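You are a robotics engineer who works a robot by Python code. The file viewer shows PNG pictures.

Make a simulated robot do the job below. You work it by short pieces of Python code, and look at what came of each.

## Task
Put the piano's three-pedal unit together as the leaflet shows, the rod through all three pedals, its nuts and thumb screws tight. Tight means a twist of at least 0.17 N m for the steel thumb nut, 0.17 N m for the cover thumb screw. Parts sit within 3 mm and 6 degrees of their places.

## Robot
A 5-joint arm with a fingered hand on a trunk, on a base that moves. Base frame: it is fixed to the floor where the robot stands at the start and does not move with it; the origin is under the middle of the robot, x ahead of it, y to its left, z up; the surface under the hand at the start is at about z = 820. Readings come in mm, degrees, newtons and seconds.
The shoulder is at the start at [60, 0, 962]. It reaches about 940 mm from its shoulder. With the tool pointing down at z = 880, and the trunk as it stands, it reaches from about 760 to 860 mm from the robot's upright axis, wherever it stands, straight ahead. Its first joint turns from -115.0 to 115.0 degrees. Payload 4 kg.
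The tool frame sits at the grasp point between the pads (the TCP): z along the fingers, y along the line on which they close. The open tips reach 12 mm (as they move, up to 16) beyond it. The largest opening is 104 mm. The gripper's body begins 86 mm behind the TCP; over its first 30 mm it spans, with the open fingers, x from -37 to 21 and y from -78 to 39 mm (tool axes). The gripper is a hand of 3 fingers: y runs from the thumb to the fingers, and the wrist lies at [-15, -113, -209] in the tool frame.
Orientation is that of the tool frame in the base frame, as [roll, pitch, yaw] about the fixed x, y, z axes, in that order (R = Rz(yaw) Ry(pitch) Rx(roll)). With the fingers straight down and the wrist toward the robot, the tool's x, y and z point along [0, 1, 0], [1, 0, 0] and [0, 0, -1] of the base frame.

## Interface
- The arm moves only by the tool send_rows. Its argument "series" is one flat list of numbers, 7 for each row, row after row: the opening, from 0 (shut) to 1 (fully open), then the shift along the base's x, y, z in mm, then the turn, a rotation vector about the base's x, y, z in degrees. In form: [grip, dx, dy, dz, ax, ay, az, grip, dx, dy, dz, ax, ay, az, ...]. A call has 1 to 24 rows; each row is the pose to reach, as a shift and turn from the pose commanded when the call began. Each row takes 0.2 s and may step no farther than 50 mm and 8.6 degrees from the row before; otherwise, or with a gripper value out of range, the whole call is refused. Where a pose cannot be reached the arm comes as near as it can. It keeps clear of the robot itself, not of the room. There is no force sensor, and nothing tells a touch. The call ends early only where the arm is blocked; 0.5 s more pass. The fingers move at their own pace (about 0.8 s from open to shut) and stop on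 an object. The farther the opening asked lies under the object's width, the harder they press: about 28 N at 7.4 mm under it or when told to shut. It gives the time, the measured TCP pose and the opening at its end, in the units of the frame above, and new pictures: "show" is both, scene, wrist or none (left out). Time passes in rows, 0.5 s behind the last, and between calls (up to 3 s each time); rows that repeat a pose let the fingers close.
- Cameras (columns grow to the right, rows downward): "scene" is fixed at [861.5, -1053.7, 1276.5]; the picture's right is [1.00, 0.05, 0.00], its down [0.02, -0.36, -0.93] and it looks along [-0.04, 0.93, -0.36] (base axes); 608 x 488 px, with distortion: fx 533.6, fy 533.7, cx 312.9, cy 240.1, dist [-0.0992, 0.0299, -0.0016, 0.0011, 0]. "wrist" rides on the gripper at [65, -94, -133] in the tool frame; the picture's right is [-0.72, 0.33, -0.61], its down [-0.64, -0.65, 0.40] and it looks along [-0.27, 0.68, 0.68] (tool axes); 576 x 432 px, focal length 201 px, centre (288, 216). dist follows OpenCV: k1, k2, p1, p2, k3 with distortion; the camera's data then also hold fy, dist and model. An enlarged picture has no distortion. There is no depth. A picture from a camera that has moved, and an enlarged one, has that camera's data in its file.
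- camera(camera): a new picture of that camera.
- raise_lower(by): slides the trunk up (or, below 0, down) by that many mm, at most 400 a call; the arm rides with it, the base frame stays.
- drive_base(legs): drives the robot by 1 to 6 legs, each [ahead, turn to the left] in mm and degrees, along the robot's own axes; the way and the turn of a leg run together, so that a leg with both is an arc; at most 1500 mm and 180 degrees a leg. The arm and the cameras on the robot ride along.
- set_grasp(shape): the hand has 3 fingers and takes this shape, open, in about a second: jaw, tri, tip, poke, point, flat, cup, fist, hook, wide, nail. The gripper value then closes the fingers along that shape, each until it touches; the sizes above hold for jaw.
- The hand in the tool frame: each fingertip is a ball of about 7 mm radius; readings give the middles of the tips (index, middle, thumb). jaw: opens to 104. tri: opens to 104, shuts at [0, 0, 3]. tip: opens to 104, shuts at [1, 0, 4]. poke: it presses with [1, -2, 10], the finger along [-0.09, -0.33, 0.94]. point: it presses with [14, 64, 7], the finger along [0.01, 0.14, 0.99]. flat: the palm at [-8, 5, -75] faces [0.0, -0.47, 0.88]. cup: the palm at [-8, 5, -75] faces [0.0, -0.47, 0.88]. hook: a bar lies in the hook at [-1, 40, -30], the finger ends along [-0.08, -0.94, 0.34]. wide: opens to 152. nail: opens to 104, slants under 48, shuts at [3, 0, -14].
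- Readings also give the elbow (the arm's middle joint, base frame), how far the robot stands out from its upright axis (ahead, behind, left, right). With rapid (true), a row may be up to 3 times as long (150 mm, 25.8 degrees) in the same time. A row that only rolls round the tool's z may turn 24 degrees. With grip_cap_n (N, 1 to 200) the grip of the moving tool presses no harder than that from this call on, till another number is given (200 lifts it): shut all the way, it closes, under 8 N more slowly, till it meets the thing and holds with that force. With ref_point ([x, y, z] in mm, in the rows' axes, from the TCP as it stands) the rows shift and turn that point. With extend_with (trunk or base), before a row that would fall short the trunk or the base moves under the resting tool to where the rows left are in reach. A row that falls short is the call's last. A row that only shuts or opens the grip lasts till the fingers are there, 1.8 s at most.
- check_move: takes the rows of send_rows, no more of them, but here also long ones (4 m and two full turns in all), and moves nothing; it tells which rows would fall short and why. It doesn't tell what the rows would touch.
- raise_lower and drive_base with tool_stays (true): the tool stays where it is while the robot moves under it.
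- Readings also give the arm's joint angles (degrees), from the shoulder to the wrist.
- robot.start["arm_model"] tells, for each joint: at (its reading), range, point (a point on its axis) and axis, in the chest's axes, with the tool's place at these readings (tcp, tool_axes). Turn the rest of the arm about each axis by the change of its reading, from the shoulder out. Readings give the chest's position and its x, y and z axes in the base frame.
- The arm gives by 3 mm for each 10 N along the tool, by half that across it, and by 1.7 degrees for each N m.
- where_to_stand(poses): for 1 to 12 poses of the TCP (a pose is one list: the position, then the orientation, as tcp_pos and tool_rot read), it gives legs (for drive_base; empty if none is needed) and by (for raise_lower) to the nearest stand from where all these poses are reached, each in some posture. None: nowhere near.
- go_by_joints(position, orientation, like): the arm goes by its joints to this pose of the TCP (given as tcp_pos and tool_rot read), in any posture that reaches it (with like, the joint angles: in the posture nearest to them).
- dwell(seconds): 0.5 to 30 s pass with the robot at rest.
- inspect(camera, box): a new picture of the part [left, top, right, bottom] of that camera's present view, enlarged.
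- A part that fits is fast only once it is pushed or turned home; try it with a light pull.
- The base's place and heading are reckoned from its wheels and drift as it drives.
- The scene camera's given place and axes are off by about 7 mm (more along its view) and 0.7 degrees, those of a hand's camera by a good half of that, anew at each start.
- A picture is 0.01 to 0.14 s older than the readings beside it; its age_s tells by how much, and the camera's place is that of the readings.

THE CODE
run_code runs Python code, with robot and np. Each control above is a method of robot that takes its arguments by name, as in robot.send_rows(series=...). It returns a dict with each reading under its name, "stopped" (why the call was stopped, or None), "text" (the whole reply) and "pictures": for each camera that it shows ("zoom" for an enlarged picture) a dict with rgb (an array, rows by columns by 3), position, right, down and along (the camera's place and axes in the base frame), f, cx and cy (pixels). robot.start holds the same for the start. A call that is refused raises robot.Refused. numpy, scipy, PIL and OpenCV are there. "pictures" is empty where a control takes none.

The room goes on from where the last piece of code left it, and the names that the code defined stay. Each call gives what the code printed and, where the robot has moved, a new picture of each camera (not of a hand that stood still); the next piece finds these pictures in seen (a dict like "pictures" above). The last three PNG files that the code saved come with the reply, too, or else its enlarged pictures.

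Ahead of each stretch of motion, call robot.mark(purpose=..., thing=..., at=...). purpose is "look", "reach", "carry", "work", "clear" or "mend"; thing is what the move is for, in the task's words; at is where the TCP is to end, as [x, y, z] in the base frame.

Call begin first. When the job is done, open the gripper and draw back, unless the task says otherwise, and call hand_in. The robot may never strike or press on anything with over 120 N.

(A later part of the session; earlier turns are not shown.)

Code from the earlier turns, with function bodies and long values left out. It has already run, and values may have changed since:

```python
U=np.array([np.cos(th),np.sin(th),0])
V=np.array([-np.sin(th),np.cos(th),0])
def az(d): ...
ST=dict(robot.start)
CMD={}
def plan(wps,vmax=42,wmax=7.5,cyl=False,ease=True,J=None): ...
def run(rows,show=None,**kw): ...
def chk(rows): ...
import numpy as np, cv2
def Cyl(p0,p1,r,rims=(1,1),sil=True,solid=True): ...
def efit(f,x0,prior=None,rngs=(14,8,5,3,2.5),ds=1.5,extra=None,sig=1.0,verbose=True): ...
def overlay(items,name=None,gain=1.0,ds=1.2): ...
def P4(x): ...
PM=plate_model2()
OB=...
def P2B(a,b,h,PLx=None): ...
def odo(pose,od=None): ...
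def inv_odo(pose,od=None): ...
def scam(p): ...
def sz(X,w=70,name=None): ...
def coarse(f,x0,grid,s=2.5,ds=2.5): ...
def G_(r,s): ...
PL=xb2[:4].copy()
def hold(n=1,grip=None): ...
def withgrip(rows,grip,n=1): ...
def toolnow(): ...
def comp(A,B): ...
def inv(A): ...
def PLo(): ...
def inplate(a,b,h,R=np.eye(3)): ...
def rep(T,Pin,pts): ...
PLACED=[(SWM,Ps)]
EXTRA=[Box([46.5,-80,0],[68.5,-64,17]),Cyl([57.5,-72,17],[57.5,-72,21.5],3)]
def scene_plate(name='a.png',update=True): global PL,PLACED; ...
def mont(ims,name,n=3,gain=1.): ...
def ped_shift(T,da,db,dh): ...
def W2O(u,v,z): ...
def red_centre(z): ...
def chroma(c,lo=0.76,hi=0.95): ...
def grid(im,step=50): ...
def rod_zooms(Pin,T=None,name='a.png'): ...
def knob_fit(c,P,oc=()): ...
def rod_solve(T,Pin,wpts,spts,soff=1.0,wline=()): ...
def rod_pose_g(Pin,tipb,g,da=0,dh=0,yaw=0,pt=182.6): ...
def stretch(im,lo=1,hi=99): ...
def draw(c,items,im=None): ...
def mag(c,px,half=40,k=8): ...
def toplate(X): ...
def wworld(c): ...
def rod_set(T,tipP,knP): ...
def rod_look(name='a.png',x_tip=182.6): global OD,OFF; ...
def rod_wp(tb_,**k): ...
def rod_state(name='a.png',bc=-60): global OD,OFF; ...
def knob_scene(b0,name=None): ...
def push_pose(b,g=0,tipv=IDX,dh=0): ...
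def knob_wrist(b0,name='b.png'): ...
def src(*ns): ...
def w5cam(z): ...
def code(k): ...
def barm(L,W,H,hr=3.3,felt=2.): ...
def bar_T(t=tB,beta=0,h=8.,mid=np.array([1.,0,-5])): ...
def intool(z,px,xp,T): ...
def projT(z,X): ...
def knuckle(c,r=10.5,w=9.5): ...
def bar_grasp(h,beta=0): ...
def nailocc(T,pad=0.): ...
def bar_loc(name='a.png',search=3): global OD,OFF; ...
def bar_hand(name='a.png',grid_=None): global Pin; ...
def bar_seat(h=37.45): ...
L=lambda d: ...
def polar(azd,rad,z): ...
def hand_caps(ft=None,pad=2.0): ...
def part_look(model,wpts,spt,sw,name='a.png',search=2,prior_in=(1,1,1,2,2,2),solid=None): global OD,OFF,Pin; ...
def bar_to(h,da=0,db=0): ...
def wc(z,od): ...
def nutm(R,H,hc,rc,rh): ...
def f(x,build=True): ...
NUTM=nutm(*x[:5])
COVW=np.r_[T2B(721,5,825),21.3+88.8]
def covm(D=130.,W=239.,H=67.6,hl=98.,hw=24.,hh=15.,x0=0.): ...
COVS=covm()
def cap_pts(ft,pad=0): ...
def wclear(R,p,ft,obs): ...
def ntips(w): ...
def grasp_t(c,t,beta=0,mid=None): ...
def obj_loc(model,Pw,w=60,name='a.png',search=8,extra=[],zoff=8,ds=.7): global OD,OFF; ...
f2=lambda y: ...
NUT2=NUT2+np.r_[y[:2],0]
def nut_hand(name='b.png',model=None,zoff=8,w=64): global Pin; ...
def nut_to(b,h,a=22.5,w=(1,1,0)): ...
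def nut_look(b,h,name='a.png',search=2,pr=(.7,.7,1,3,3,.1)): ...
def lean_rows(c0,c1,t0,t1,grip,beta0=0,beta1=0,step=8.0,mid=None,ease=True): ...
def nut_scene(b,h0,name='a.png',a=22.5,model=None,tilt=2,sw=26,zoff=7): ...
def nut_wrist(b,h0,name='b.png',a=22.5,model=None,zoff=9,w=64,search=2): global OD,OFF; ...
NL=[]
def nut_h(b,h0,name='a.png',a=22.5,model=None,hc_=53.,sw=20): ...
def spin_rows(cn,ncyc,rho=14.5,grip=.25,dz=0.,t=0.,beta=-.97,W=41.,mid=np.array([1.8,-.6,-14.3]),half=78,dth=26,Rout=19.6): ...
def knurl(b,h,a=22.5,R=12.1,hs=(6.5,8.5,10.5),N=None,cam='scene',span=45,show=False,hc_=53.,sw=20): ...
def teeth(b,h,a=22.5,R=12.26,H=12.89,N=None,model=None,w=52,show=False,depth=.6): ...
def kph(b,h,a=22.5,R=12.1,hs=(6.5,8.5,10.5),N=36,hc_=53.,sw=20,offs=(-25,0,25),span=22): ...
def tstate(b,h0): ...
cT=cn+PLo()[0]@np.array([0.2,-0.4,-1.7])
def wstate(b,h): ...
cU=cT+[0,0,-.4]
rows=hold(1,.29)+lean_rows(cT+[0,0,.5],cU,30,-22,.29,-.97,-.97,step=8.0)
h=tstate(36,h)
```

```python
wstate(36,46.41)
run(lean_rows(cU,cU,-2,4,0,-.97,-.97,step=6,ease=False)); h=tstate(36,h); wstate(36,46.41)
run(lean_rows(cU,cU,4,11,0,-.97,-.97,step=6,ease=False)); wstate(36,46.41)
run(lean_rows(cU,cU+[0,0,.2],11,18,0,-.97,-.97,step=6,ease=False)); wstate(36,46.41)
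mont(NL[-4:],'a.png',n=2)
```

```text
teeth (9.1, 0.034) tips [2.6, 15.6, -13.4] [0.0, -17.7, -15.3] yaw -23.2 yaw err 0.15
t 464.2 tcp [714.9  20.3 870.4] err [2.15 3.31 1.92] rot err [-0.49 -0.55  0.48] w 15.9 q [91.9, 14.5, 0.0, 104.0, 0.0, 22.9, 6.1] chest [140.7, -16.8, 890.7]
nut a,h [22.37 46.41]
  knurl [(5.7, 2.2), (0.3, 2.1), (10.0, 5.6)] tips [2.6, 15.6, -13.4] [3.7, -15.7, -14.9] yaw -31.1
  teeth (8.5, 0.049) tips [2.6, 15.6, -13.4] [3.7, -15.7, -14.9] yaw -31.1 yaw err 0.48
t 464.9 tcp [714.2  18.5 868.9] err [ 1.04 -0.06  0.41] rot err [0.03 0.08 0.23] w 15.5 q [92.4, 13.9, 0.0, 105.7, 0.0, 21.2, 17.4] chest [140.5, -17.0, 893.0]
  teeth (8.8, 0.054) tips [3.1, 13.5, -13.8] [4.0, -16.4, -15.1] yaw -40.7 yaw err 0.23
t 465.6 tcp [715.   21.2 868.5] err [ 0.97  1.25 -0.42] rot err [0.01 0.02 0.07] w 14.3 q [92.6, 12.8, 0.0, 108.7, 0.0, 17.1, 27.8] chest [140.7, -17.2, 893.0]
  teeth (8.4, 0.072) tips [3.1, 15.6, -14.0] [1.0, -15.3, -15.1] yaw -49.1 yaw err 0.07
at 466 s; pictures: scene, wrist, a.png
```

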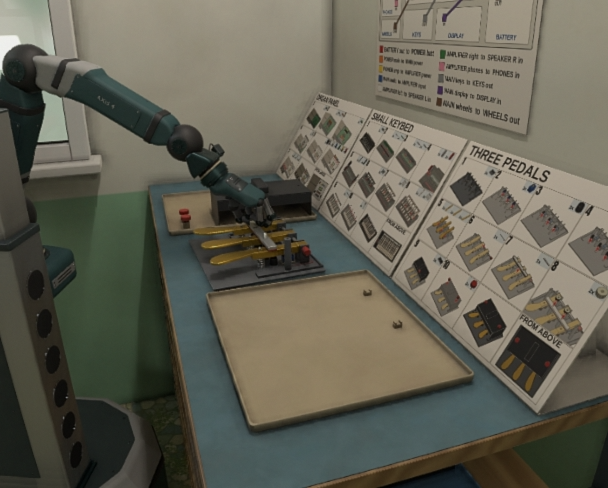

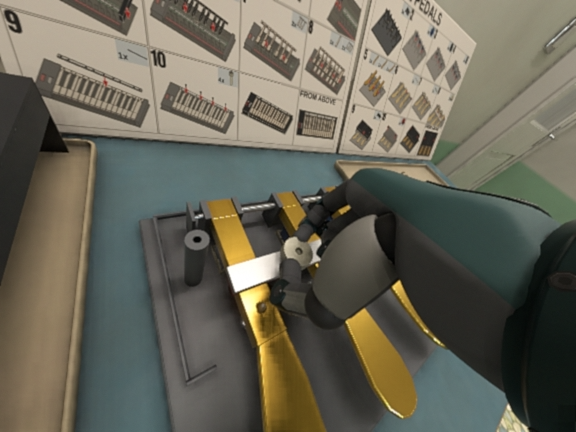

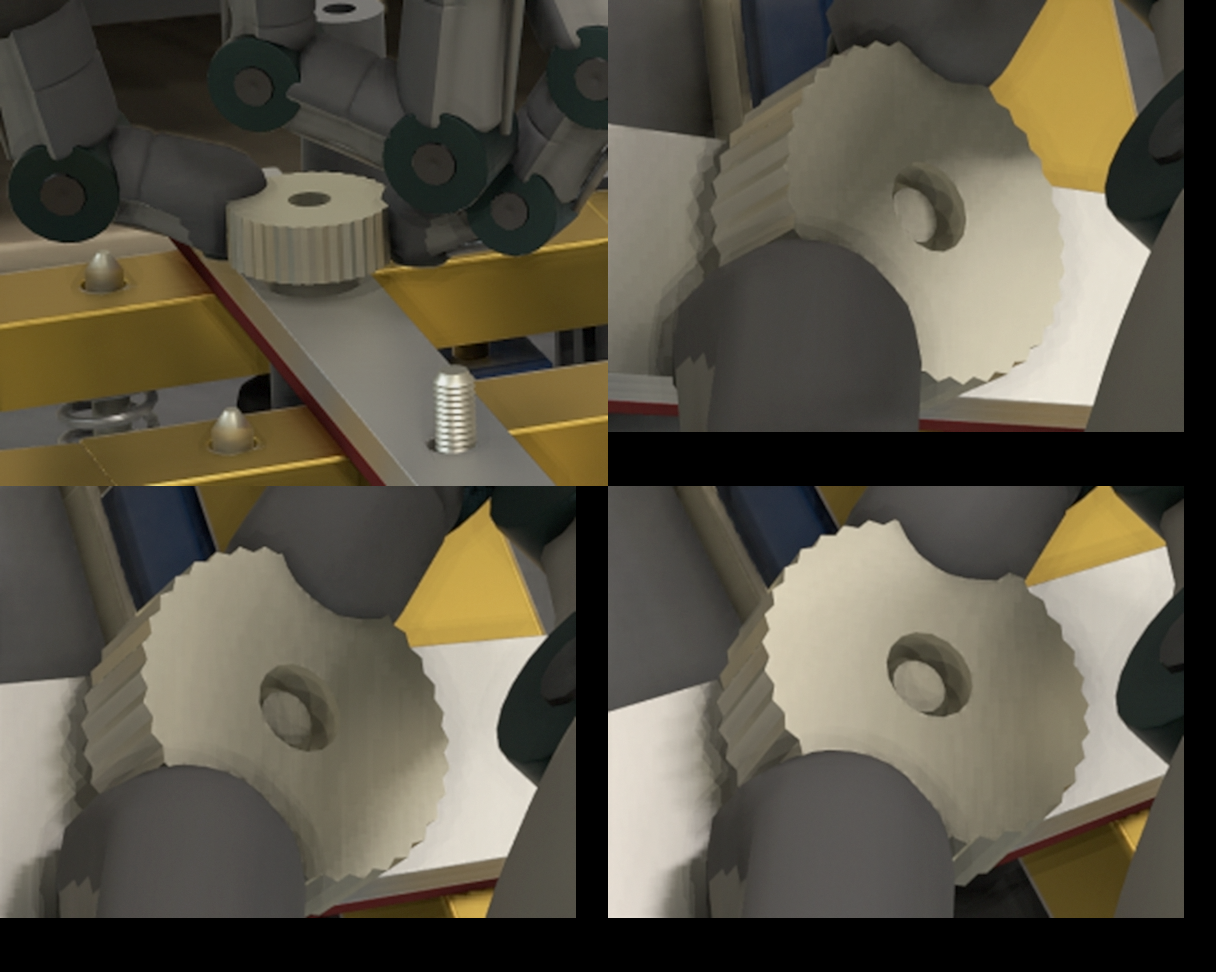

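```python
PLACED.append((NUTM,comp(P4(PL),(np.eye(3),np.array([22.5,36,46.4]))))); EXTRA.append(Cyl([22.5,36,46.4],[22.5,36,59.3],12.3)); OBP=[(OB+EXTRA,P4(PL)),(COVS,P4(COVW))]
OD=np.array([14.4,-19.7,-1.0,-2.28]); OFF=np.array([-0.3,-0.3,.5])
tN=-14; n2=odo((np.eye(3),NUT2))[1]; p,g,r,R=grasp_t(n2+[0,0,36],tN)
robot.mark(purpose='clear',thing='steel thumb nut',at=[float(v) for v in CMD['p']+[0,0,25]])
run(hold(1,.33),grip_cap_n=6)
robot.mark(purpose='reach',thing='steel thumb nut',at=[float(v) for v in grasp_t(n2+[0,0,8.5],tN)[0]])
g0,r0=CMD['g'],CMD['r']
rows=plan([(CMD['p']+[0,0,22],g0,r0,.33),(W2O(672,-140,930),g0-2,r0-14,.33),(W2O(722,75,934),g,r+4,.33),(W2O(755,180,885),g,r,.33),(p+OFF,g,r,.33)],vmax=42); print(len(rows),chk(rows),[wclear(q[2],q[1],ntips(35),OBP)[0] for q in rows])
run(rows); print(ST['fingertips'])
T=obj_loc(NUTM,(np.eye(3),NUT2),70)
h=nut_h(36,46.4,None); print(kph(36,46.41)); mont(NL[-1:],'b.png')
```

```text
t 466.8 tcp [714.7  20.7 868.7] err [ 0.67  0.75 -0.22] rot err [ 0.1  -0.03 -0.03] w 35.2 q [92.7, 12.7, 0.0, 108.7, 0.0, 17.1, 28.0] chest [140.4, -17.3, 893.0]
16 ['every row is in reach'] [13.9, 36.5, 45.7, 44.9, 52.4, 49.8, 36.3, 33.1, 33.2, 33.1, 36.2, 49.1, 58.8, 75.1, 85.2, 87.6]
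t 470.5 tcp [679.8 438.8 847.7] err [-1.13  0.44  0.59] rot err [ 0.23  0.32 -0.09] w 35.2 q [51.1, 31.3, 0.0, 82.2, 0.0, 27.3, -22.1] chest [140.4, -17.3, 893.0]
[[2.4, 24.4, -15.2], [-8.0, -4.1, -47.3], [0.9, -26.2, -15.1]]
fit [(188, 0.81)] sd [0.31 0.06 0.31]
OD [ 15.39 -17.95  -0.11] [0.99 1.75 0.89]
OFF [ 1.43 -1.71 -0.25] tips rel (table axes) [array([17.  , 14.98, 36.72]), array([-23.64, -15.2 ,  36.86])]
nut a,h [22.47 46.52]
[(5.4, 3.5), (1.6, 0.3), (9.7, 5.6)]
at 470 s; pictures: scene, wrist, a.png, b.png
```

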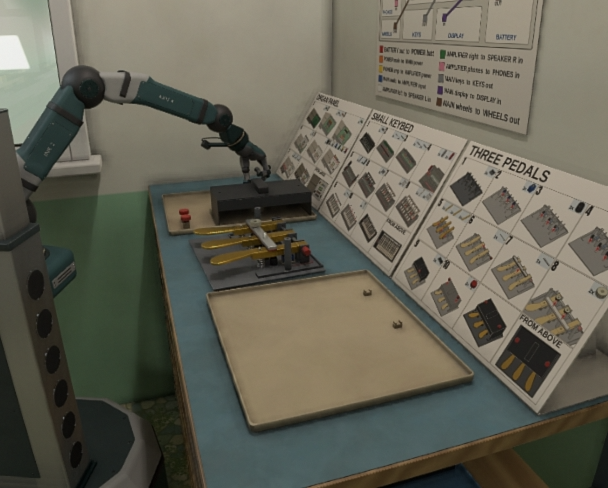

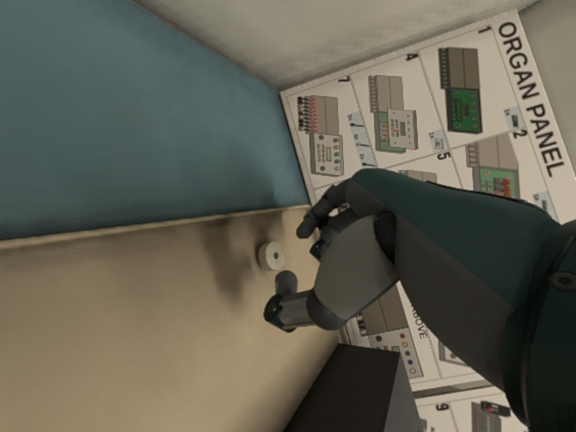

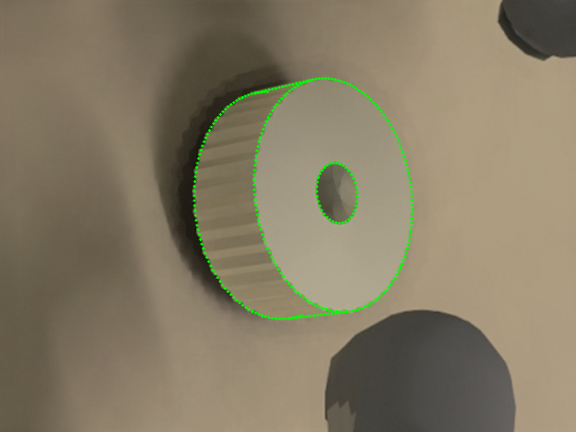

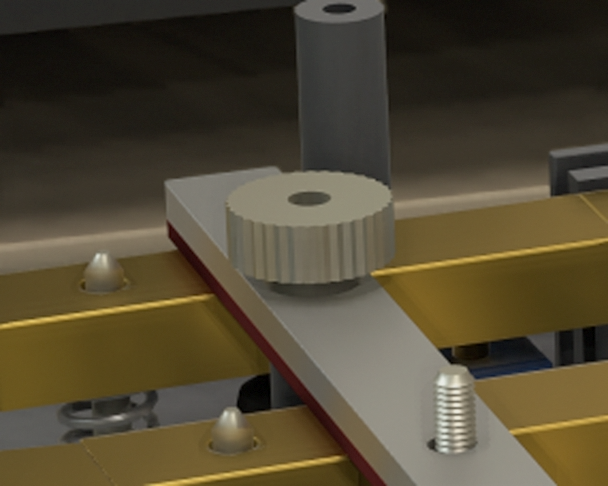

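```python
n2=odo((np.eye(3),NUT2))[1]; c=n2+OFF; c[2]=834.0
p,g,r,R=grasp_t(c,tN,mid=np.array([1.8,-0.8,-14.3]))
rows=plan([(p+[0,0,12],g,r,.33),(p,g,r,.33)],vmax=9); run(rows); print(ST['fingertips'])
T=obj_loc(NUTM,(np.eye(3),NUT2),70,search=3)
```

```text
t 471.7 tcp [685.3 440.1 819.8] err [ 1.34  0.66 -0.76] rot err [ 0.18  0.24 -0.12] w 35.2 q [51.2, 33.7, 0.0, 83.1, 0.0, 24.1, -22.2] chest [140.5, -17.2, 893.0]
[[2.4, 24.4, -15.2], [-8.0, -4.1, -47.3], [0.9, -26.2, -15.1]]
fit [(164, 0.79)] sd [0.29 0.06 0.25]
OD [ 14.81 -18.19   0.24] [-0.59 -0.23  0.36]
OFF [-0.   -2.22  0.34] tips rel (table axes) [array([22.41, 15.07,  9.15]), array([-18.26, -15.06,   9.44])]
at 472 s; pictures: scene, wrist, a.png
```

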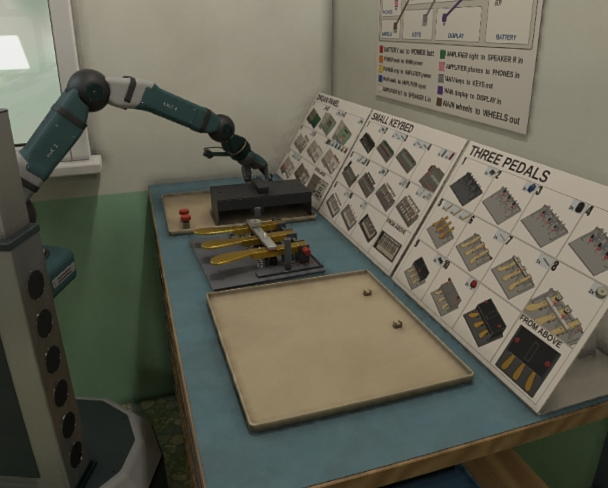

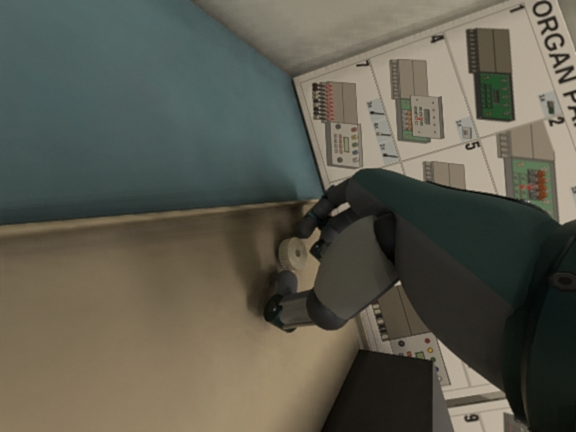

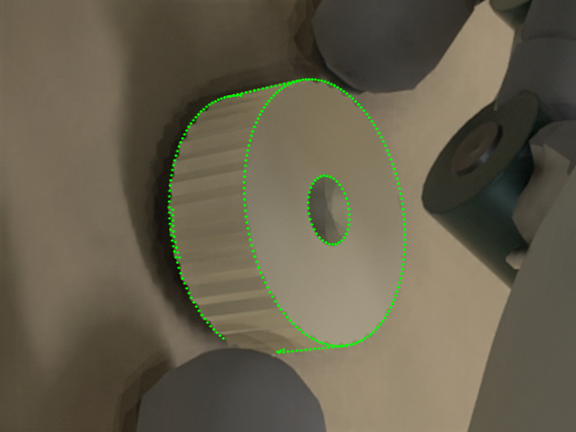

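```python
rows=plan([(CMD['p']-0.8*U+[0,0,-1.9],g,r,.33)],vmax=5,ease=False); run(withgrip(rows,0,1),grip_cap_n=6); print(ST['fingertips'],ST['width'])
T=obj_loc(NUTM,(np.eye(3),NUT2),70,search=3)
Pin=comp(inv(T),odo((np.eye(3),NUT2))); print(Pin[1])
robot.mark(purpose='carry',thing='steel thumb nut',at=[float(v) for v in inplate(22.5,-36,50)[1]])
rows=plan([(CMD['p']+[0,0,30]-3*U-3*V,g,r,0)],vmax=10); run(rows); print(ST['fingertips'],ST['width'])
T=nut_hand()
```

```text
t 473.4 tcp [683.3 440.3 819.5] err [0.09 1.15 0.84] rot err [ 0.26  0.19 -0.21] w 17.0 q [51.2, 33.6, 0.0, 83.4, 0.0, 23.8, -22.1] chest [140.4, -17.3, 893.0]
[[2.6, 15.4, -13.7], [-8.1, -3.6, -52.4], [3.3, -17.2, -15.2]] 17.0
fit [(138, 0.86)] sd [0.38 0.09 0.3 ]
OD [ 14.69 -17.56   0.25] [-0.12  0.63  0.  ]
OFF [ 0.26 -2.42 -0.01] tips rel (table axes) [array([14.03,  9.39,  6.13]), array([-13.33,  -8.38,   7.36])]
[ 4.35 -1.49 -7.85]
t 474.8 tcp [682.5 435.  847.8] err [ 0.99 -0.27 -0.86] rot err [0.12 0.16 0.05] w 16.2 q [51.4, 31.3, 0.0, 82.2, 0.0, 27.4, -22.3] chest [140.5, -17.2, 893.0]
[[3.7, 14.5, -13.2], [-7.7, -2.9, -58.7], [3.3, -17.2, -15.2]] 16.2
fit [(191, 0.87)] sd [0.28 0.11 0.22 0.38 0.27]
in hand [-0.68 -0.26 -0.07 -0.11  1.15]
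axis in tool [-0.25  0.01 -0.97] tilt world [ 1.12 -0.33] origin in tool [ 4.78 -2.08 -7.88]
at 475 s; pictures: scene, wrist, a.png, b.png
```

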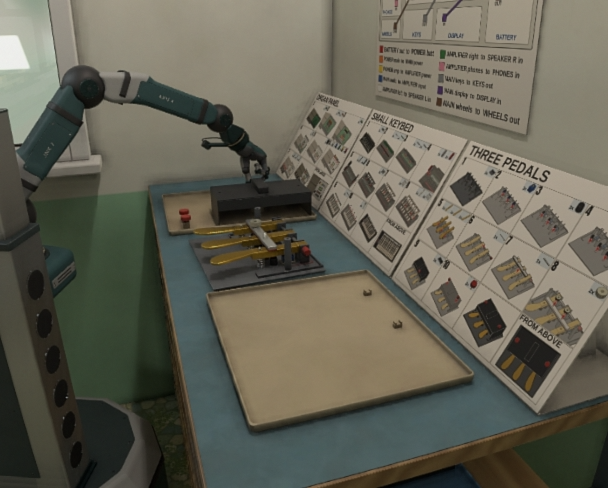

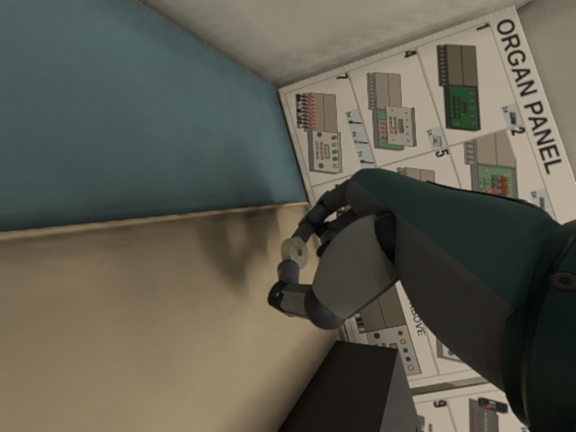

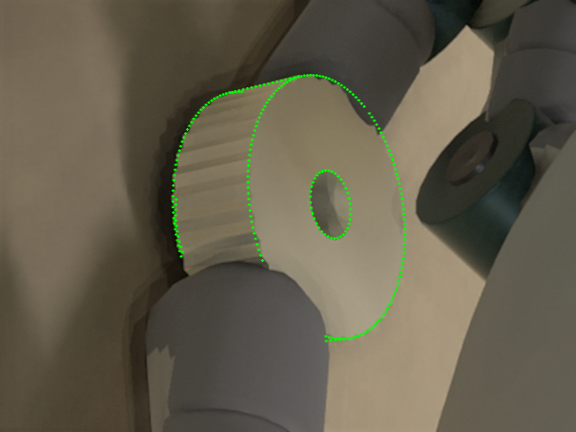

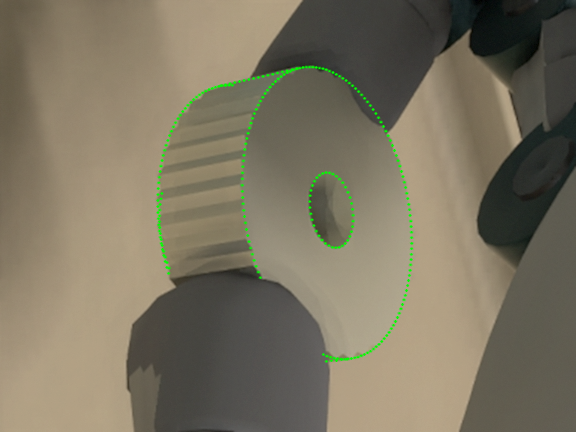

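```python
Pin=(Pin[0],Pin[1]+[-0.8,1.2,1.3])
OD=np.array([13.6,-20.6,-1.2,-2.3]); OFF=np.array([0,0.3,.6])
w3=nut_to(-33,80); w4=nut_to(-36,60.5); print(w4,CMD['g'],CMD['r']); g,r=w4[1:]
rows=plan([(W2O(748,160,900),CMD['g'],CMD['r'],0),(W2O(728,75,934),g,r,0),(W2O(685,-130,932),g,r,0),(w3[0]+[0,0,6],g,r,0),w4+(0,)],vmax=34); print(len(rows),chk(rows),[wclear(q[2],q[1],ntips(18),OBP)[0] for q in rows])
run(rows); print(ST['fingertips'],ST['width'])
def nut_look(b,h,name='a.png',search=2,pr=(.7,.7,1,3,3,.1)):
    T=part_look(NUTM,[((22.5,b,h+4),70),((35,b+25,45),200)],(22.5,b,h+2),32,search=search,prior_in=pr,name=name); rep(T,Pin,[(0,0,0),(0,0,13)]); print('in tool',Pin[1],ST['fingertips'],ST['width']); return T
T=nut_look(-36,58,search=3,pr=(1.5,1.5,1.5,3,3,.1))
```

```text
(array([740.91, -54.28, 882.64]), np.float64(40.21652710407897), np.float64(-23.15334323105025)) 39.202888721816926 -22.503905221412072
18 ['every row is in reach'] [85.3, 73.5, 60.3, 51.5, 38.6, 32.7, 32.3, 32.0, 31.7, 42.4, 52.7, 44.7, 48.2, 46.4, 43.9, 41.5, 21.4, 10.4]
t 478.9 tcp [740.  -54.4 883.3] err [-0.91 -0.12  0.66] rot err [-0.2   0.03  0.32] w 16.2 q [96.7, 18.8, 0.0, 95.8, 0.0, 25.3, -23.5] chest [140.4, -17.3, 893.0]
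[[3.7, 14.5, -13.2], [-7.7, -2.9, -58.7], [3.3, -17.2, -15.2]] 16.2
fit [(39, 0.55), (394, 0.3), (78, 0.82), (82, 0.45), (112, 0.7), (91, 0.34)] sd [0.18 0.06 0.14 0.06 0.18 0.08 0.12 0.29 0.23 0.1  0.05 0.06]
OD [ 13.76 -19.27  -1.39  -2.22] [ 0.16  1.33 -0.19  0.08] in hand [-0.13 -0.06  0.17 -0.05 -0.63 -0.  ] scene [-0.17  0.06]
OFF [ 0.76 -0.88  1.38]
part in plate [array([ 21.66, -35.72,  60.06]), array([ 21.69, -35.56,  73.06])] rpy [ -0.37  -0.6  -68.76]
in tool [ 4.01 -1.   -6.77] [[3.7, 14.5, -13.2], [-7.7, -2.9, -58.7], [3.3, -17.2, -15.2]] 16.2
at 479 s; pictures: scene, wrist, a.png
```

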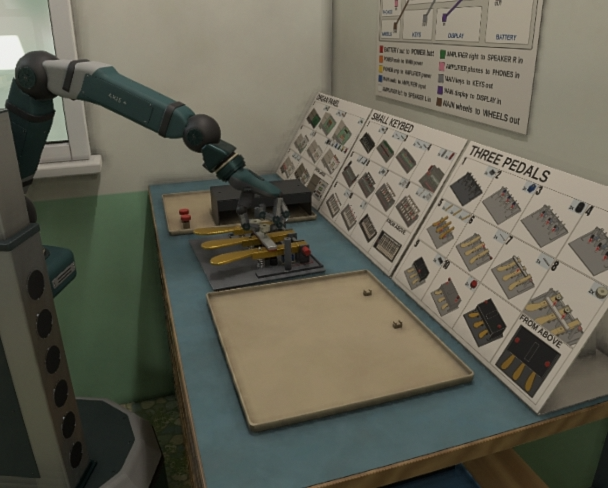

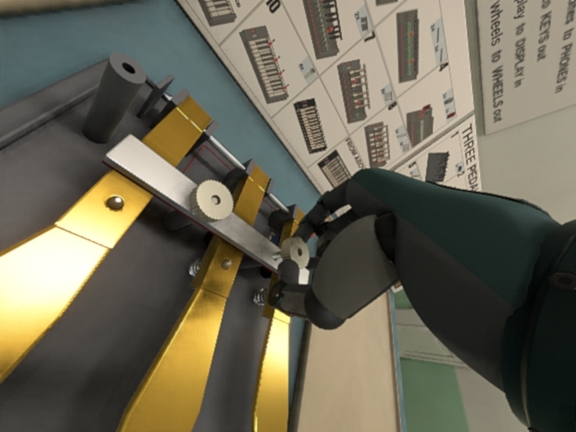

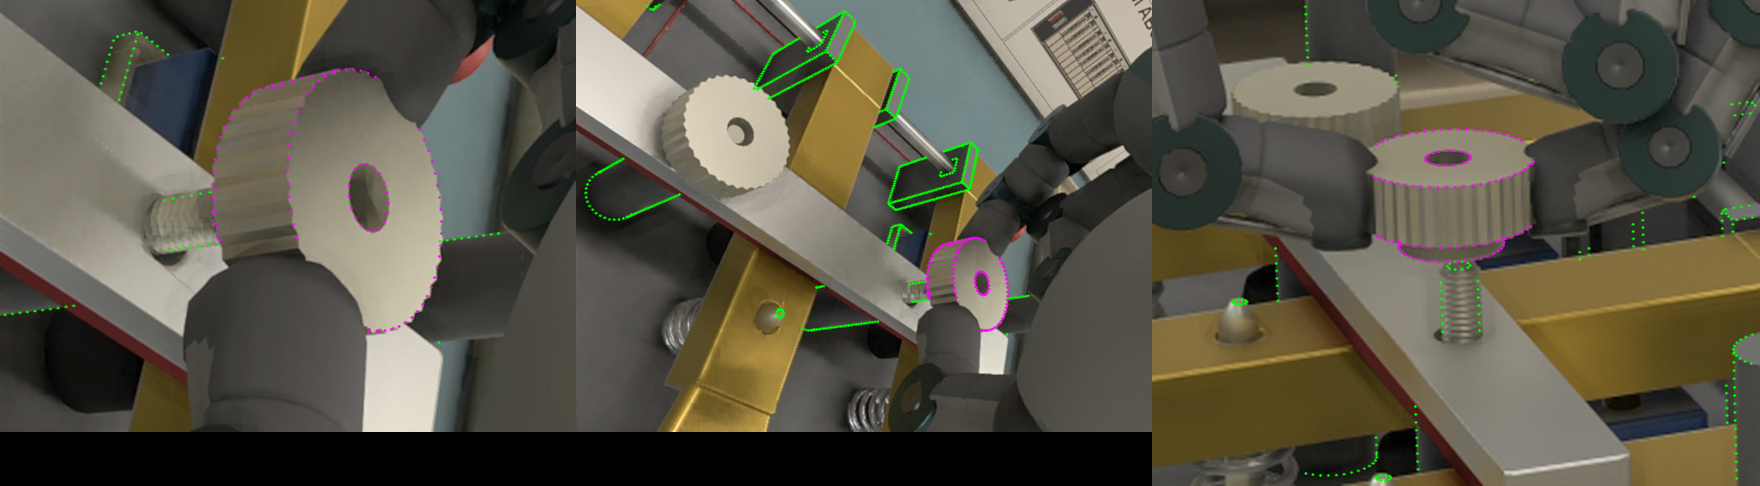

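```python
g,r=CMD['g'],CMD['r']
rows=plan([(ped_shift(None,0.8,-0.3,-1.8),g,r,0),(ped_shift(None,0.8,-0.3,-6),g,r,0),(ped_shift(None,0.8,-0.3,-11.2),g,r,0)],vmax=2.0,ease=False); print(len(rows)); run(rows)
T=nut_look(-36,50)
print('t',np.degrees(np.arcsin(CMD['R'][2,0])),'beta',-np.degrees(np.arcsin(CMD['R'][2,1])))
```

```text
6
t 480.4 tcp [742.1 -53.3 872.5] err [0.33 0.96 1.06] rot err [-0.2   0.03  0.3 ] w 16.2 q [96.7, 19.6, 0.0, 96.4, 0.0, 23.9, -23.5] chest [140.3, -17.3, 893.0]
fit [(33, 0.15), (345, 0.28), (76, 0.73), (81, 0.49), (72, 0.72), (91, 0.31)] sd [0.17 0.06 0.14 0.05 0.17 0.08 0.12 0.3  0.23 0.1  0.05 0.08]
OD [ 13.9  -18.09  -1.07  -2.19] [0.14 1.18 0.32 0.03] in hand [-0.12  0.09  0.39  0.4   0.77 -0.  ] scene [-0.17 -0.01]
OFF [ 0.47 -2.05 -0.15]
part in plate [array([ 22.68, -35.94,  50.47]), array([ 22.64, -35.98,  63.47])] rpy [  0.21   0.11 -68.72]
in tool [ 4.06 -0.99 -7.18] [[3.7, 14.5, -13.2], [-7.7, -2.9, -58.7], [3.3, -17.2, -15.2]] 16.2
t -14.707008761127513 beta -0.8351721282540144
at 480 s; pictures: scene, wrist, a.png
```

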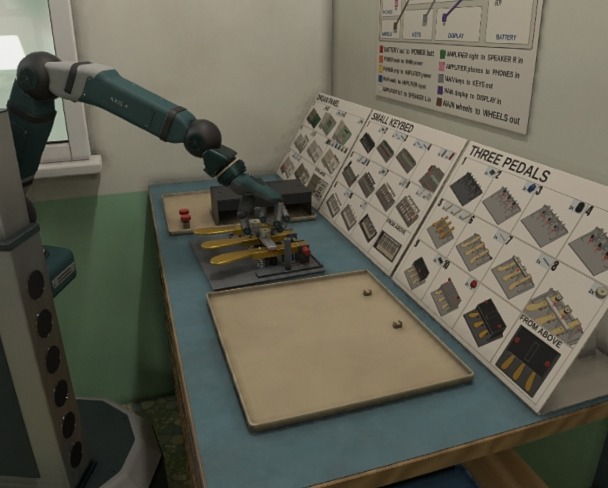

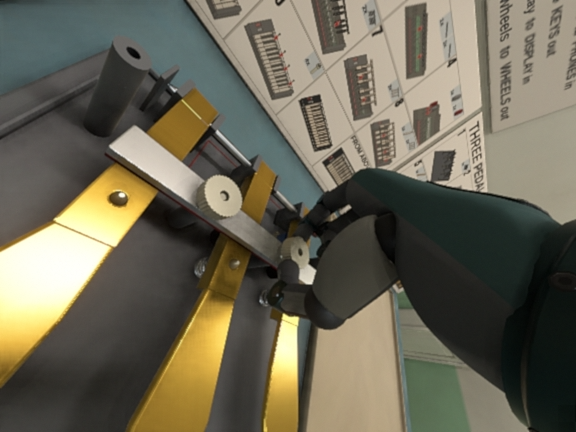

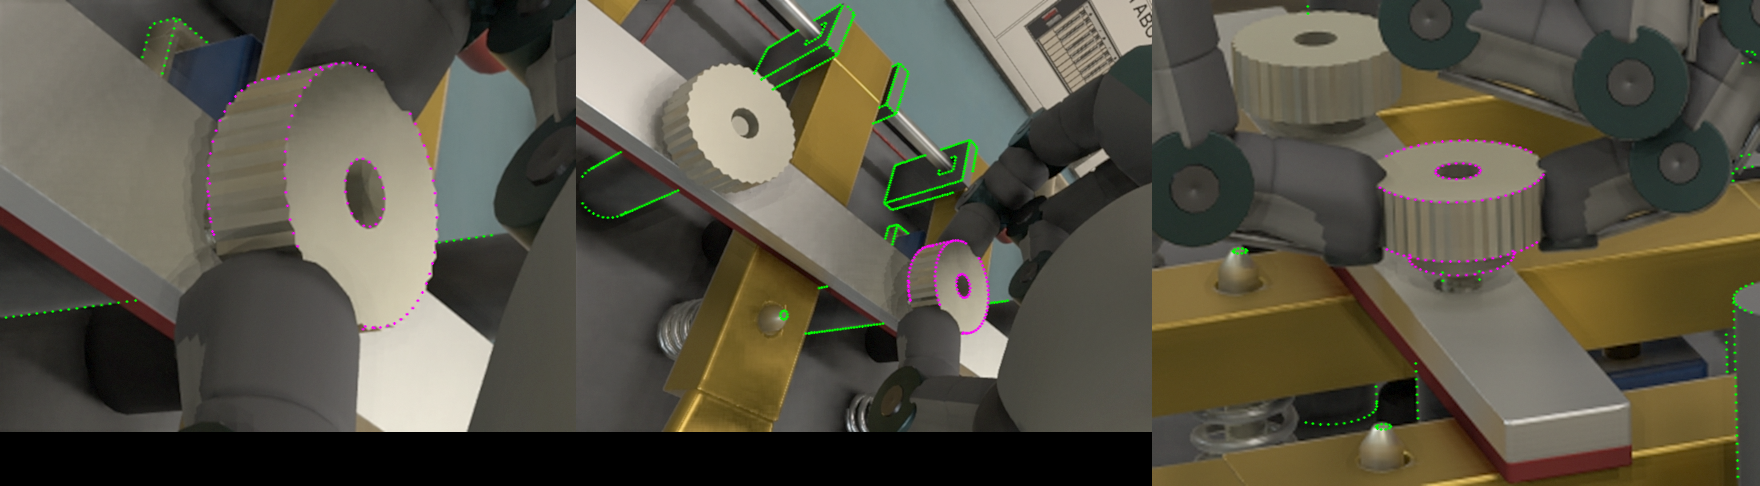

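```python
robot.mark(purpose='work',thing='steel thumb nut',at=[float(v) for v in CMD['p']])
MIDS=np.array([2.1,-0.7,-14.3])
cP=CMD['p']+CMD['R']@MIDS; pv=inv(PLo())[0]@(cP-OFF)+inv(PLo())[1]; print('pivot in plate',pv)
cn=cP+PLo()[0]@np.array([22.5-pv[0],-36-pv[1],0])+[0,0,1.0]
for t in (-40,-20,0,15,25,30):
    p,g_,r_,R=grasp_t(cn-OFF+[0,0,-2],t,mid=MIDS); print(t,'yaw',round(az(R[:,1])-24.26-OD[3]),wclear(R,p,ntips(18),OBP),wclear(R,p,ntips(31),OBP))
for t in (-5,-10,-15):
    rows=spin_rows(cn+[0,0,-1.5],1,t=t,mid=MIDS); print(t,min(wclear(q[2],q[1]-OFF,ntips(27),OBP) for q in rows),min(wclear(q[2],q[1]-OFF,ntips(27),[([Cyl([47.5,-104,0],[47.5,-104,65.3],7.5),EXTRA[-1]],P4(PL))]) for q in rows))
```

```text
pivot in plate [ 22.86 -36.08  57.86]
-40 yaw 11 (5.2, 6) (9.3, 6)
-20 yaw -6 (5.3, 6) (9.5, 6)
0 yaw -32 (4.2, 0) (7.2, 6)
15 yaw -52 (3.0, 0) (4.2, 0)
25 yaw -63 (2.9, 0) (3.1, 0)
30 yaw -67 (3.0, 0) (3.0, 0)
-5 (3.4, 6) (4.8, 3)
-10 (3.4, 6) (10.3, 3)
-15 (3.4, 6) (16.8, 3)
at 480 s; pictures: none, as the robot has not moved
```

```python
b0=-0.84
rows=lean_rows(cP,cP,-14.7,22,0,b0,b0,step=7.5); rows=withgrip(rows,.25,1)+lean_rows(cP,cn,22,-12,.25,b0,-.97,step=8.3); run(rows); h=nut_h(-36,50.3,None)
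rows=spin_rows(cn,2,t=-12,mid=MIDS,dz=-0.7); run(rows); cn=cn+[0,0,-.7]; print(ST['fingertips'],ST['width'])
h=nut_h(-36,49.,None); T=nut_wrist(-36,h,'c.png'); mont(NL[-2:],'a.png')
```

```text
t 485.0 tcp [742.3 -52.8 872.1] err [ 1.25  0.98 -0.09] rot err [0.09 0.1  0.  ] w 25.8 q [96.9, 19.9, 0.0, 95.7, 0.0, 24.9, -19.0] chest [140.4, -17.3, 893.0]
nut a,h [22.48 50.38]
t 494.4 tcp [741.9 -53.8 873.1] err [ 0.85 -0.02  1.61] rot err [ 0.01 -0.11  0.04] w 26.2 q [96.9, 19.8, 0.0, 96.0, 0.0, 24.5, -19.0] chest [140.3, -17.4, 893.0]
[[1.8, 21.2, -12.9], [-9.2, -4.3, -47.5], [2.4, -21.2, -15.0]] 26.2
nut a,h [22.48 49.04]
wrist: nut h 49.28 tilt [ 0.33 -0.11] OD [ 14.06 -21.02   0.38  -2.24] OFF [-0.45  1.07 -0.14] pivot [ 23.   -36.45  56.7 ]
at 494 s; pictures: scene, wrist, c.png, a.png
```

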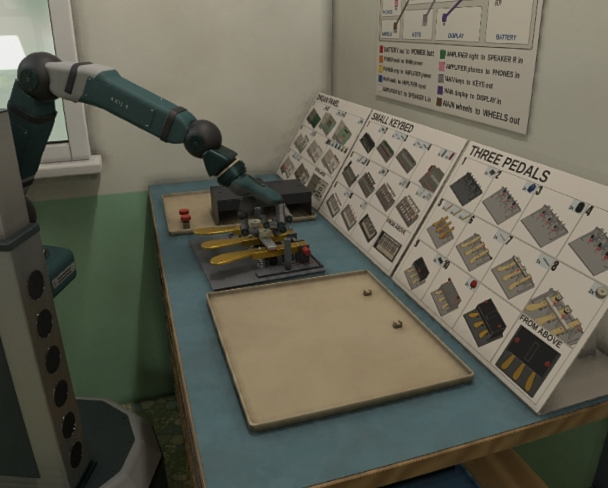

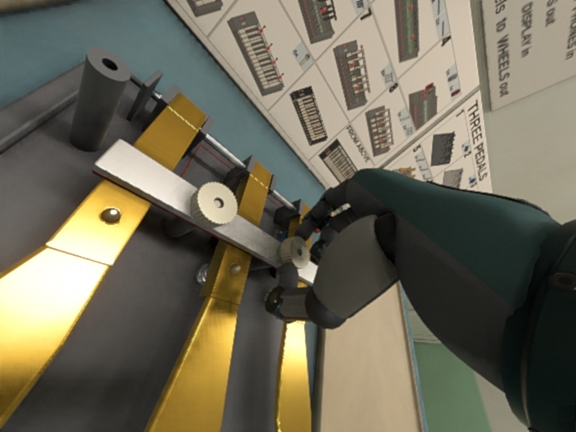

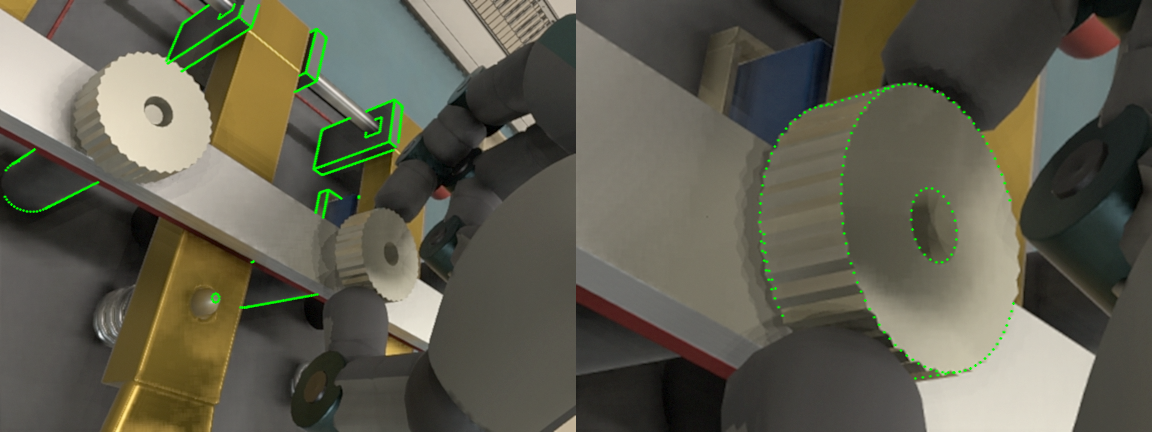

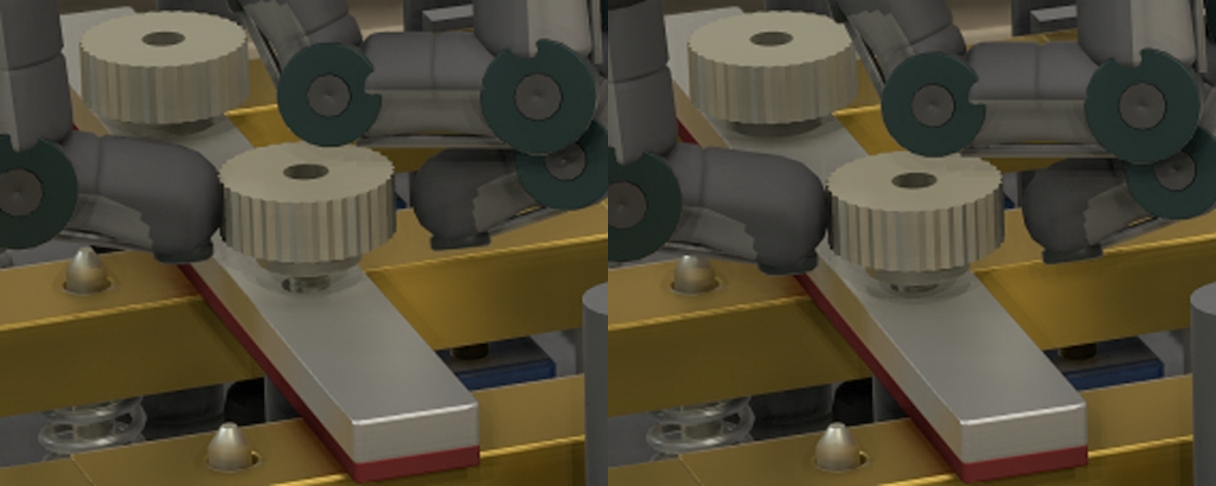

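```python
ey=CMD['R'][:,1]*[1,1,0]; cn=cn-1.1*ey
rows=spin_rows(cn,3,t=-12,mid=MIDS,dz=-0.5,rho=14.2); run(rows); cn=cn+[0,0,-.5]; print(ST['fingertips'],ST['width'])
h=nut_h(-36,47.,None); T=nut_wrist(-36,h,'c.png'); mont(NL[-2:],'a.png')
```

```text
t 508.3 tcp [741.4 -53.8 871.7] err [1.45 0.09 0.71] rot err [-0.11  0.08  0.22] w 26.7 q [96.9, 19.7, 0.0, 96.3, 0.0, 24.5, -19.2] chest [140.4, -16.7, 892.0]
[[1.8, 20.3, -13.8], [-9.2, -4.3, -47.5], [1.6, -21.1, -15.7]] 26.7
nut a,h [22.39 46.91]
wrist: nut h 47.28 tilt [ 0.21 -0.29] OD [ 14.5  -19.53   0.24  -2.23] OFF [-0.57 -0.97  0.17] pivot [ 21.87 -35.51  56.03]
at 508 s; pictures: scene, wrist, c.png, a.png
```

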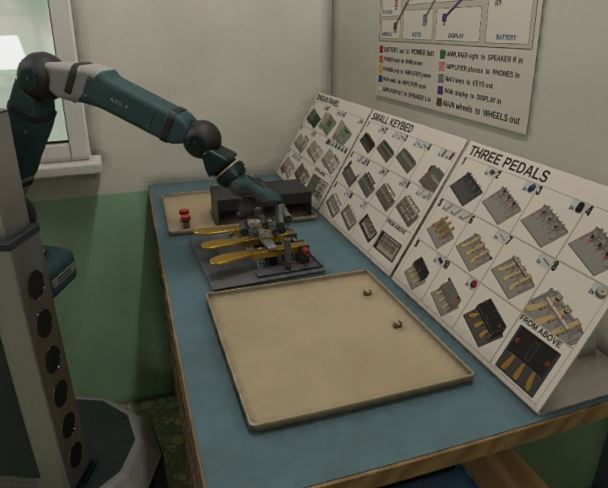

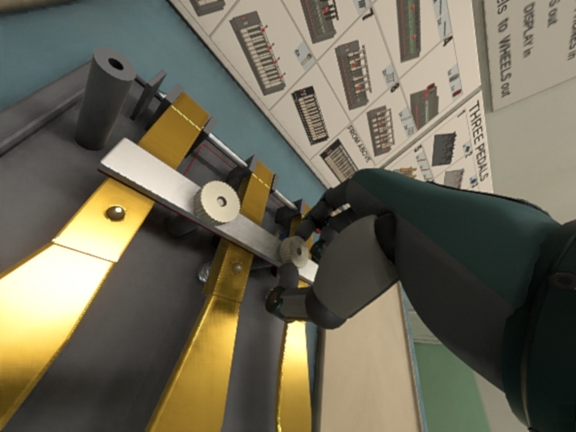

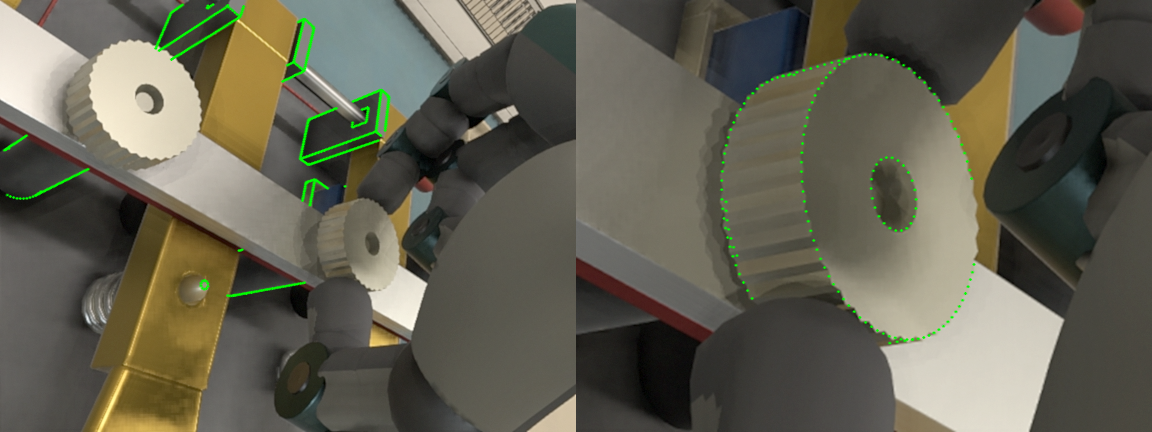

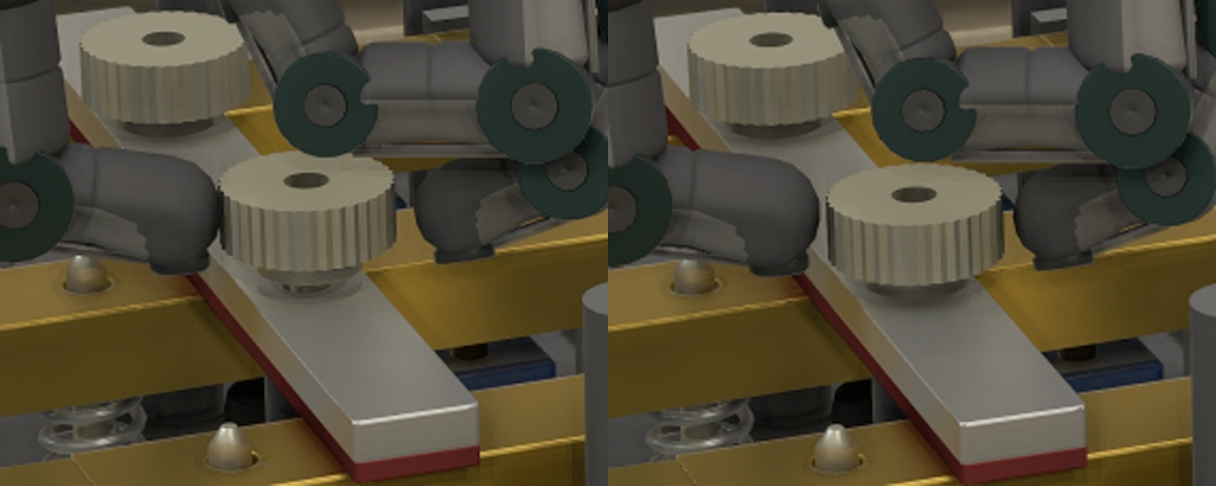

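```python
rows=spin_rows(cn,1,t=-12,mid=MIDS,rho=14.2); run(rows); h=tstate(-36,46.6)
cT=cn+PLo()[0]@np.array([0.3,-0.3,-0.9])
rows=lean_rows(cn,cT,-12,-40,.29,-.97,-.97,step=8.3); rows=withgrip(rows,0,1); run(rows,grip_cap_n=18); h=tstate(-36,h)
run(lean_rows(cT,cT,-40,-8,0,-.97,-.97,step=6.5)); h=tstate(-36,h)
run(lean_rows(cT,cT,-8,-2,0,-.97,-.97,step=6,ease=False)); h=tstate(-36,h)
mont(NL[-4:],'a.png',n=2)
```

```text
t 513.2 tcp [741.2 -53.7 871.4] err [1.25 0.19 0.41] rot err [-0.   -0.01  0.21] w 27.7 q [96.9, 19.7, 0.0, 96.3, 0.0, 24.5, -19.0] chest [140.3, -16.8, 892.0]
nut a,h [22.72 45.29]
  knurl [(7.9, 3.8), (1.7, 0.7), (2.0, 6.9)] tips [1.9, 21.0, -13.3] [1.6, -21.3, -15.1] yaw -16.2
t 516.0 tcp [746.  -58.  875.4] err [ 0.58 -0.18  1.37] rot err [-0.24 -0.    0.22] w 17.1 q [95.1, 15.4, 0.0, 108.3, 0.0, 3.2, -53.8] chest [140.2, -16.5, 892.0]
nut a,h [22.69 45.3 ]
  knurl [(5.0, 7.0), (4.7, 0.2), (9.0, 5.4)] tips [3.0, 15.1, -13.9] [2.3, -17.7, -15.5] yaw 10.5
t 518.1 tcp [741.6 -54.9 872.9] err [ 1.72 -1.69  3.13] rot err [-0.   -0.02  0.15] w 16.7 q [97.3, 20.0, 0.0, 95.2, 0.0, 26.0, -12.9] chest [140.3, -16.9, 892.0]
nut a,h [22.65 45.24]
  knurl [(3.6, 3.6), (8.2, 1.2), (7.7, 5.1)] tips [3.0, 15.7, -13.4] [1.8, -15.7, -14.7] yaw -21.5
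t 518.8 tcp [741.1 -53.4 872.7] err [ 1.59 -1.55  3.28] rot err [-0.1  -0.02  0.22] w 16.7 q [97.8, 20.1, 0.0, 95.0, 0.0, 26.8, -3.5] chest [140.2, -17.1, 892.0]
nut a,h [22.61 45.24]
  knurl [(0.7, 3.6), (4.8, 0.8), (4.8, 5.9)] tips [3.0, 15.7, -13.4] [2.0, -17.2, -15.4] yaw -29.5
at 519 s; pictures: scene, wrist, a.png
```

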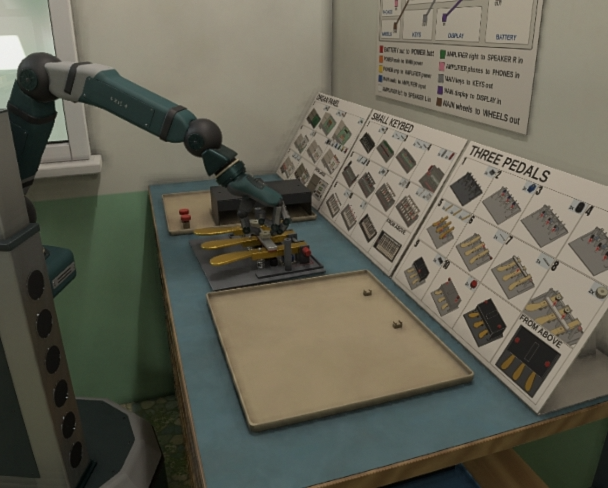

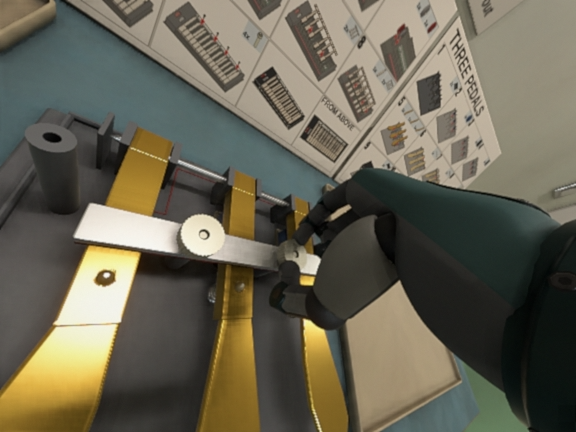

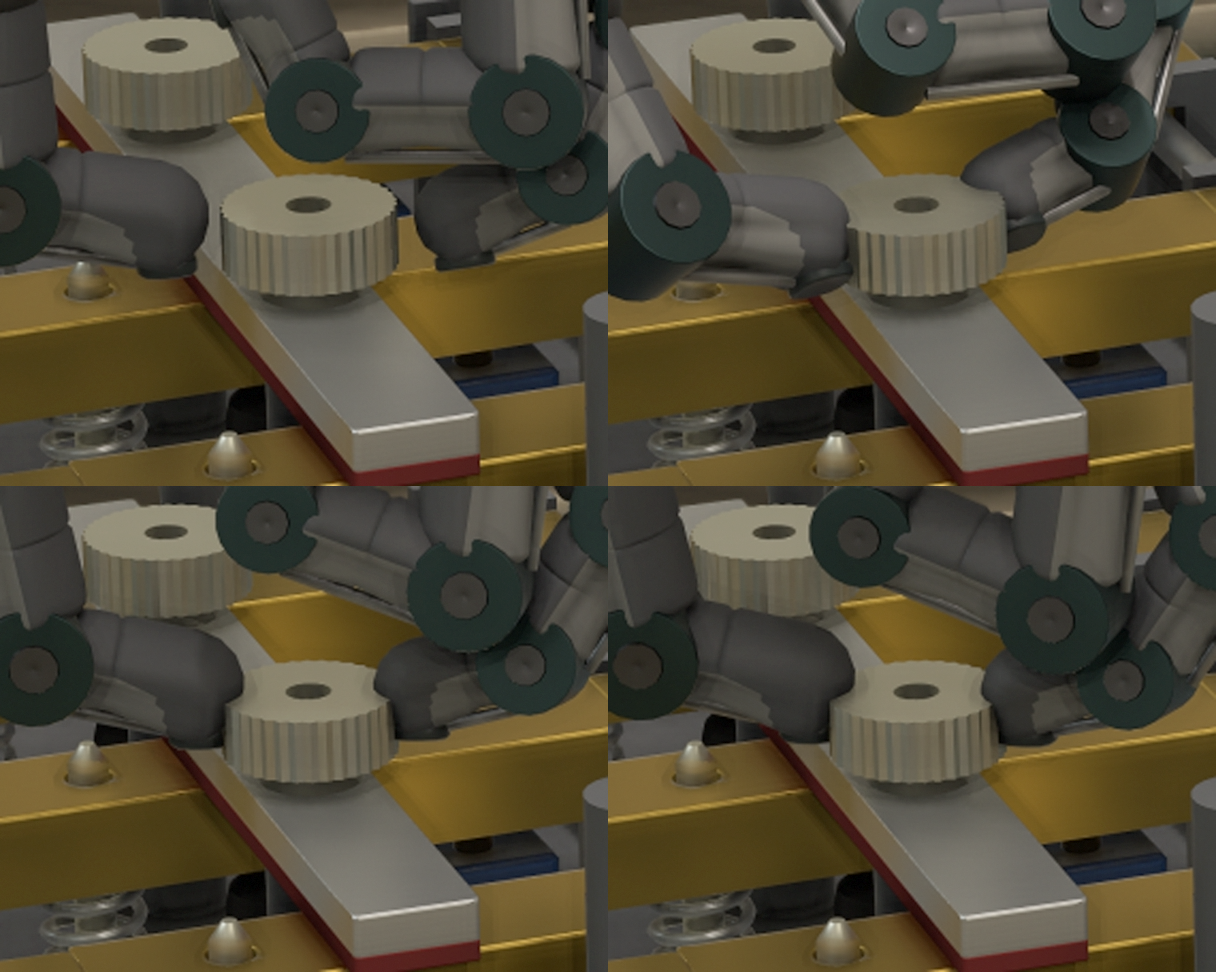

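```python
T=toolnow(); zs=[sz(P2B(20,60,25),70),sz(P2B(70,-70,25),70),sz(P2B(-70,-100,0),70)]; oc=[(hand_caps(None,2),inv_odo(T))]
def f(x): D=comp(P4(x),inv(P4(PL))); return [(scam(z),PM,P4(x),oc+[(m,comp(D,P)) for m,P in PLACED]) for z in zs]
x=coarse(f,PL,{0:G_(5,1),1:G_(7,1),3:G_(1,.5)},s=2); x=efit(f,x,prior=np.array([5,5,.05,2]),rngs=(10,6,4,2.5)); print('plate',x,x-PL,inv(P4(PL))[0]@(x-PL)[:3]); overlay(f(x),'a.png')
D=comp(P4(x),inv(P4(PL))); PLACED=[(m,comp(D,P)) for m,P in PLACED]; PL=x; OBP=[(OB+EXTRA,P4(PL)),(COVS,P4(COVW))]
h=nut_h(-36,46.5,None); T=nut_wrist(-36,h,'c.png',search=3)
```

```text
fit [(175, 0.61), (495, 0.31), (1, 0.24)] sd [0.04 0.16 0.05 0.03]
plate [685.89  -9.21 828.09  24.06] [ 0.54 -3.03  0.01 -0.2 ] [-0.75 -2.98  0.01]
nut a,h [22.56 46.46]
wrist: nut h 46.44 tilt [ 1.12 -1.22] OD [ 12.44 -20.05  -1.07  -3.16] OFF [-1.28  1.37 -2.33] pivot [ 22.99 -35.06  58.93]
at 519 s; pictures: a.png, c.png
```

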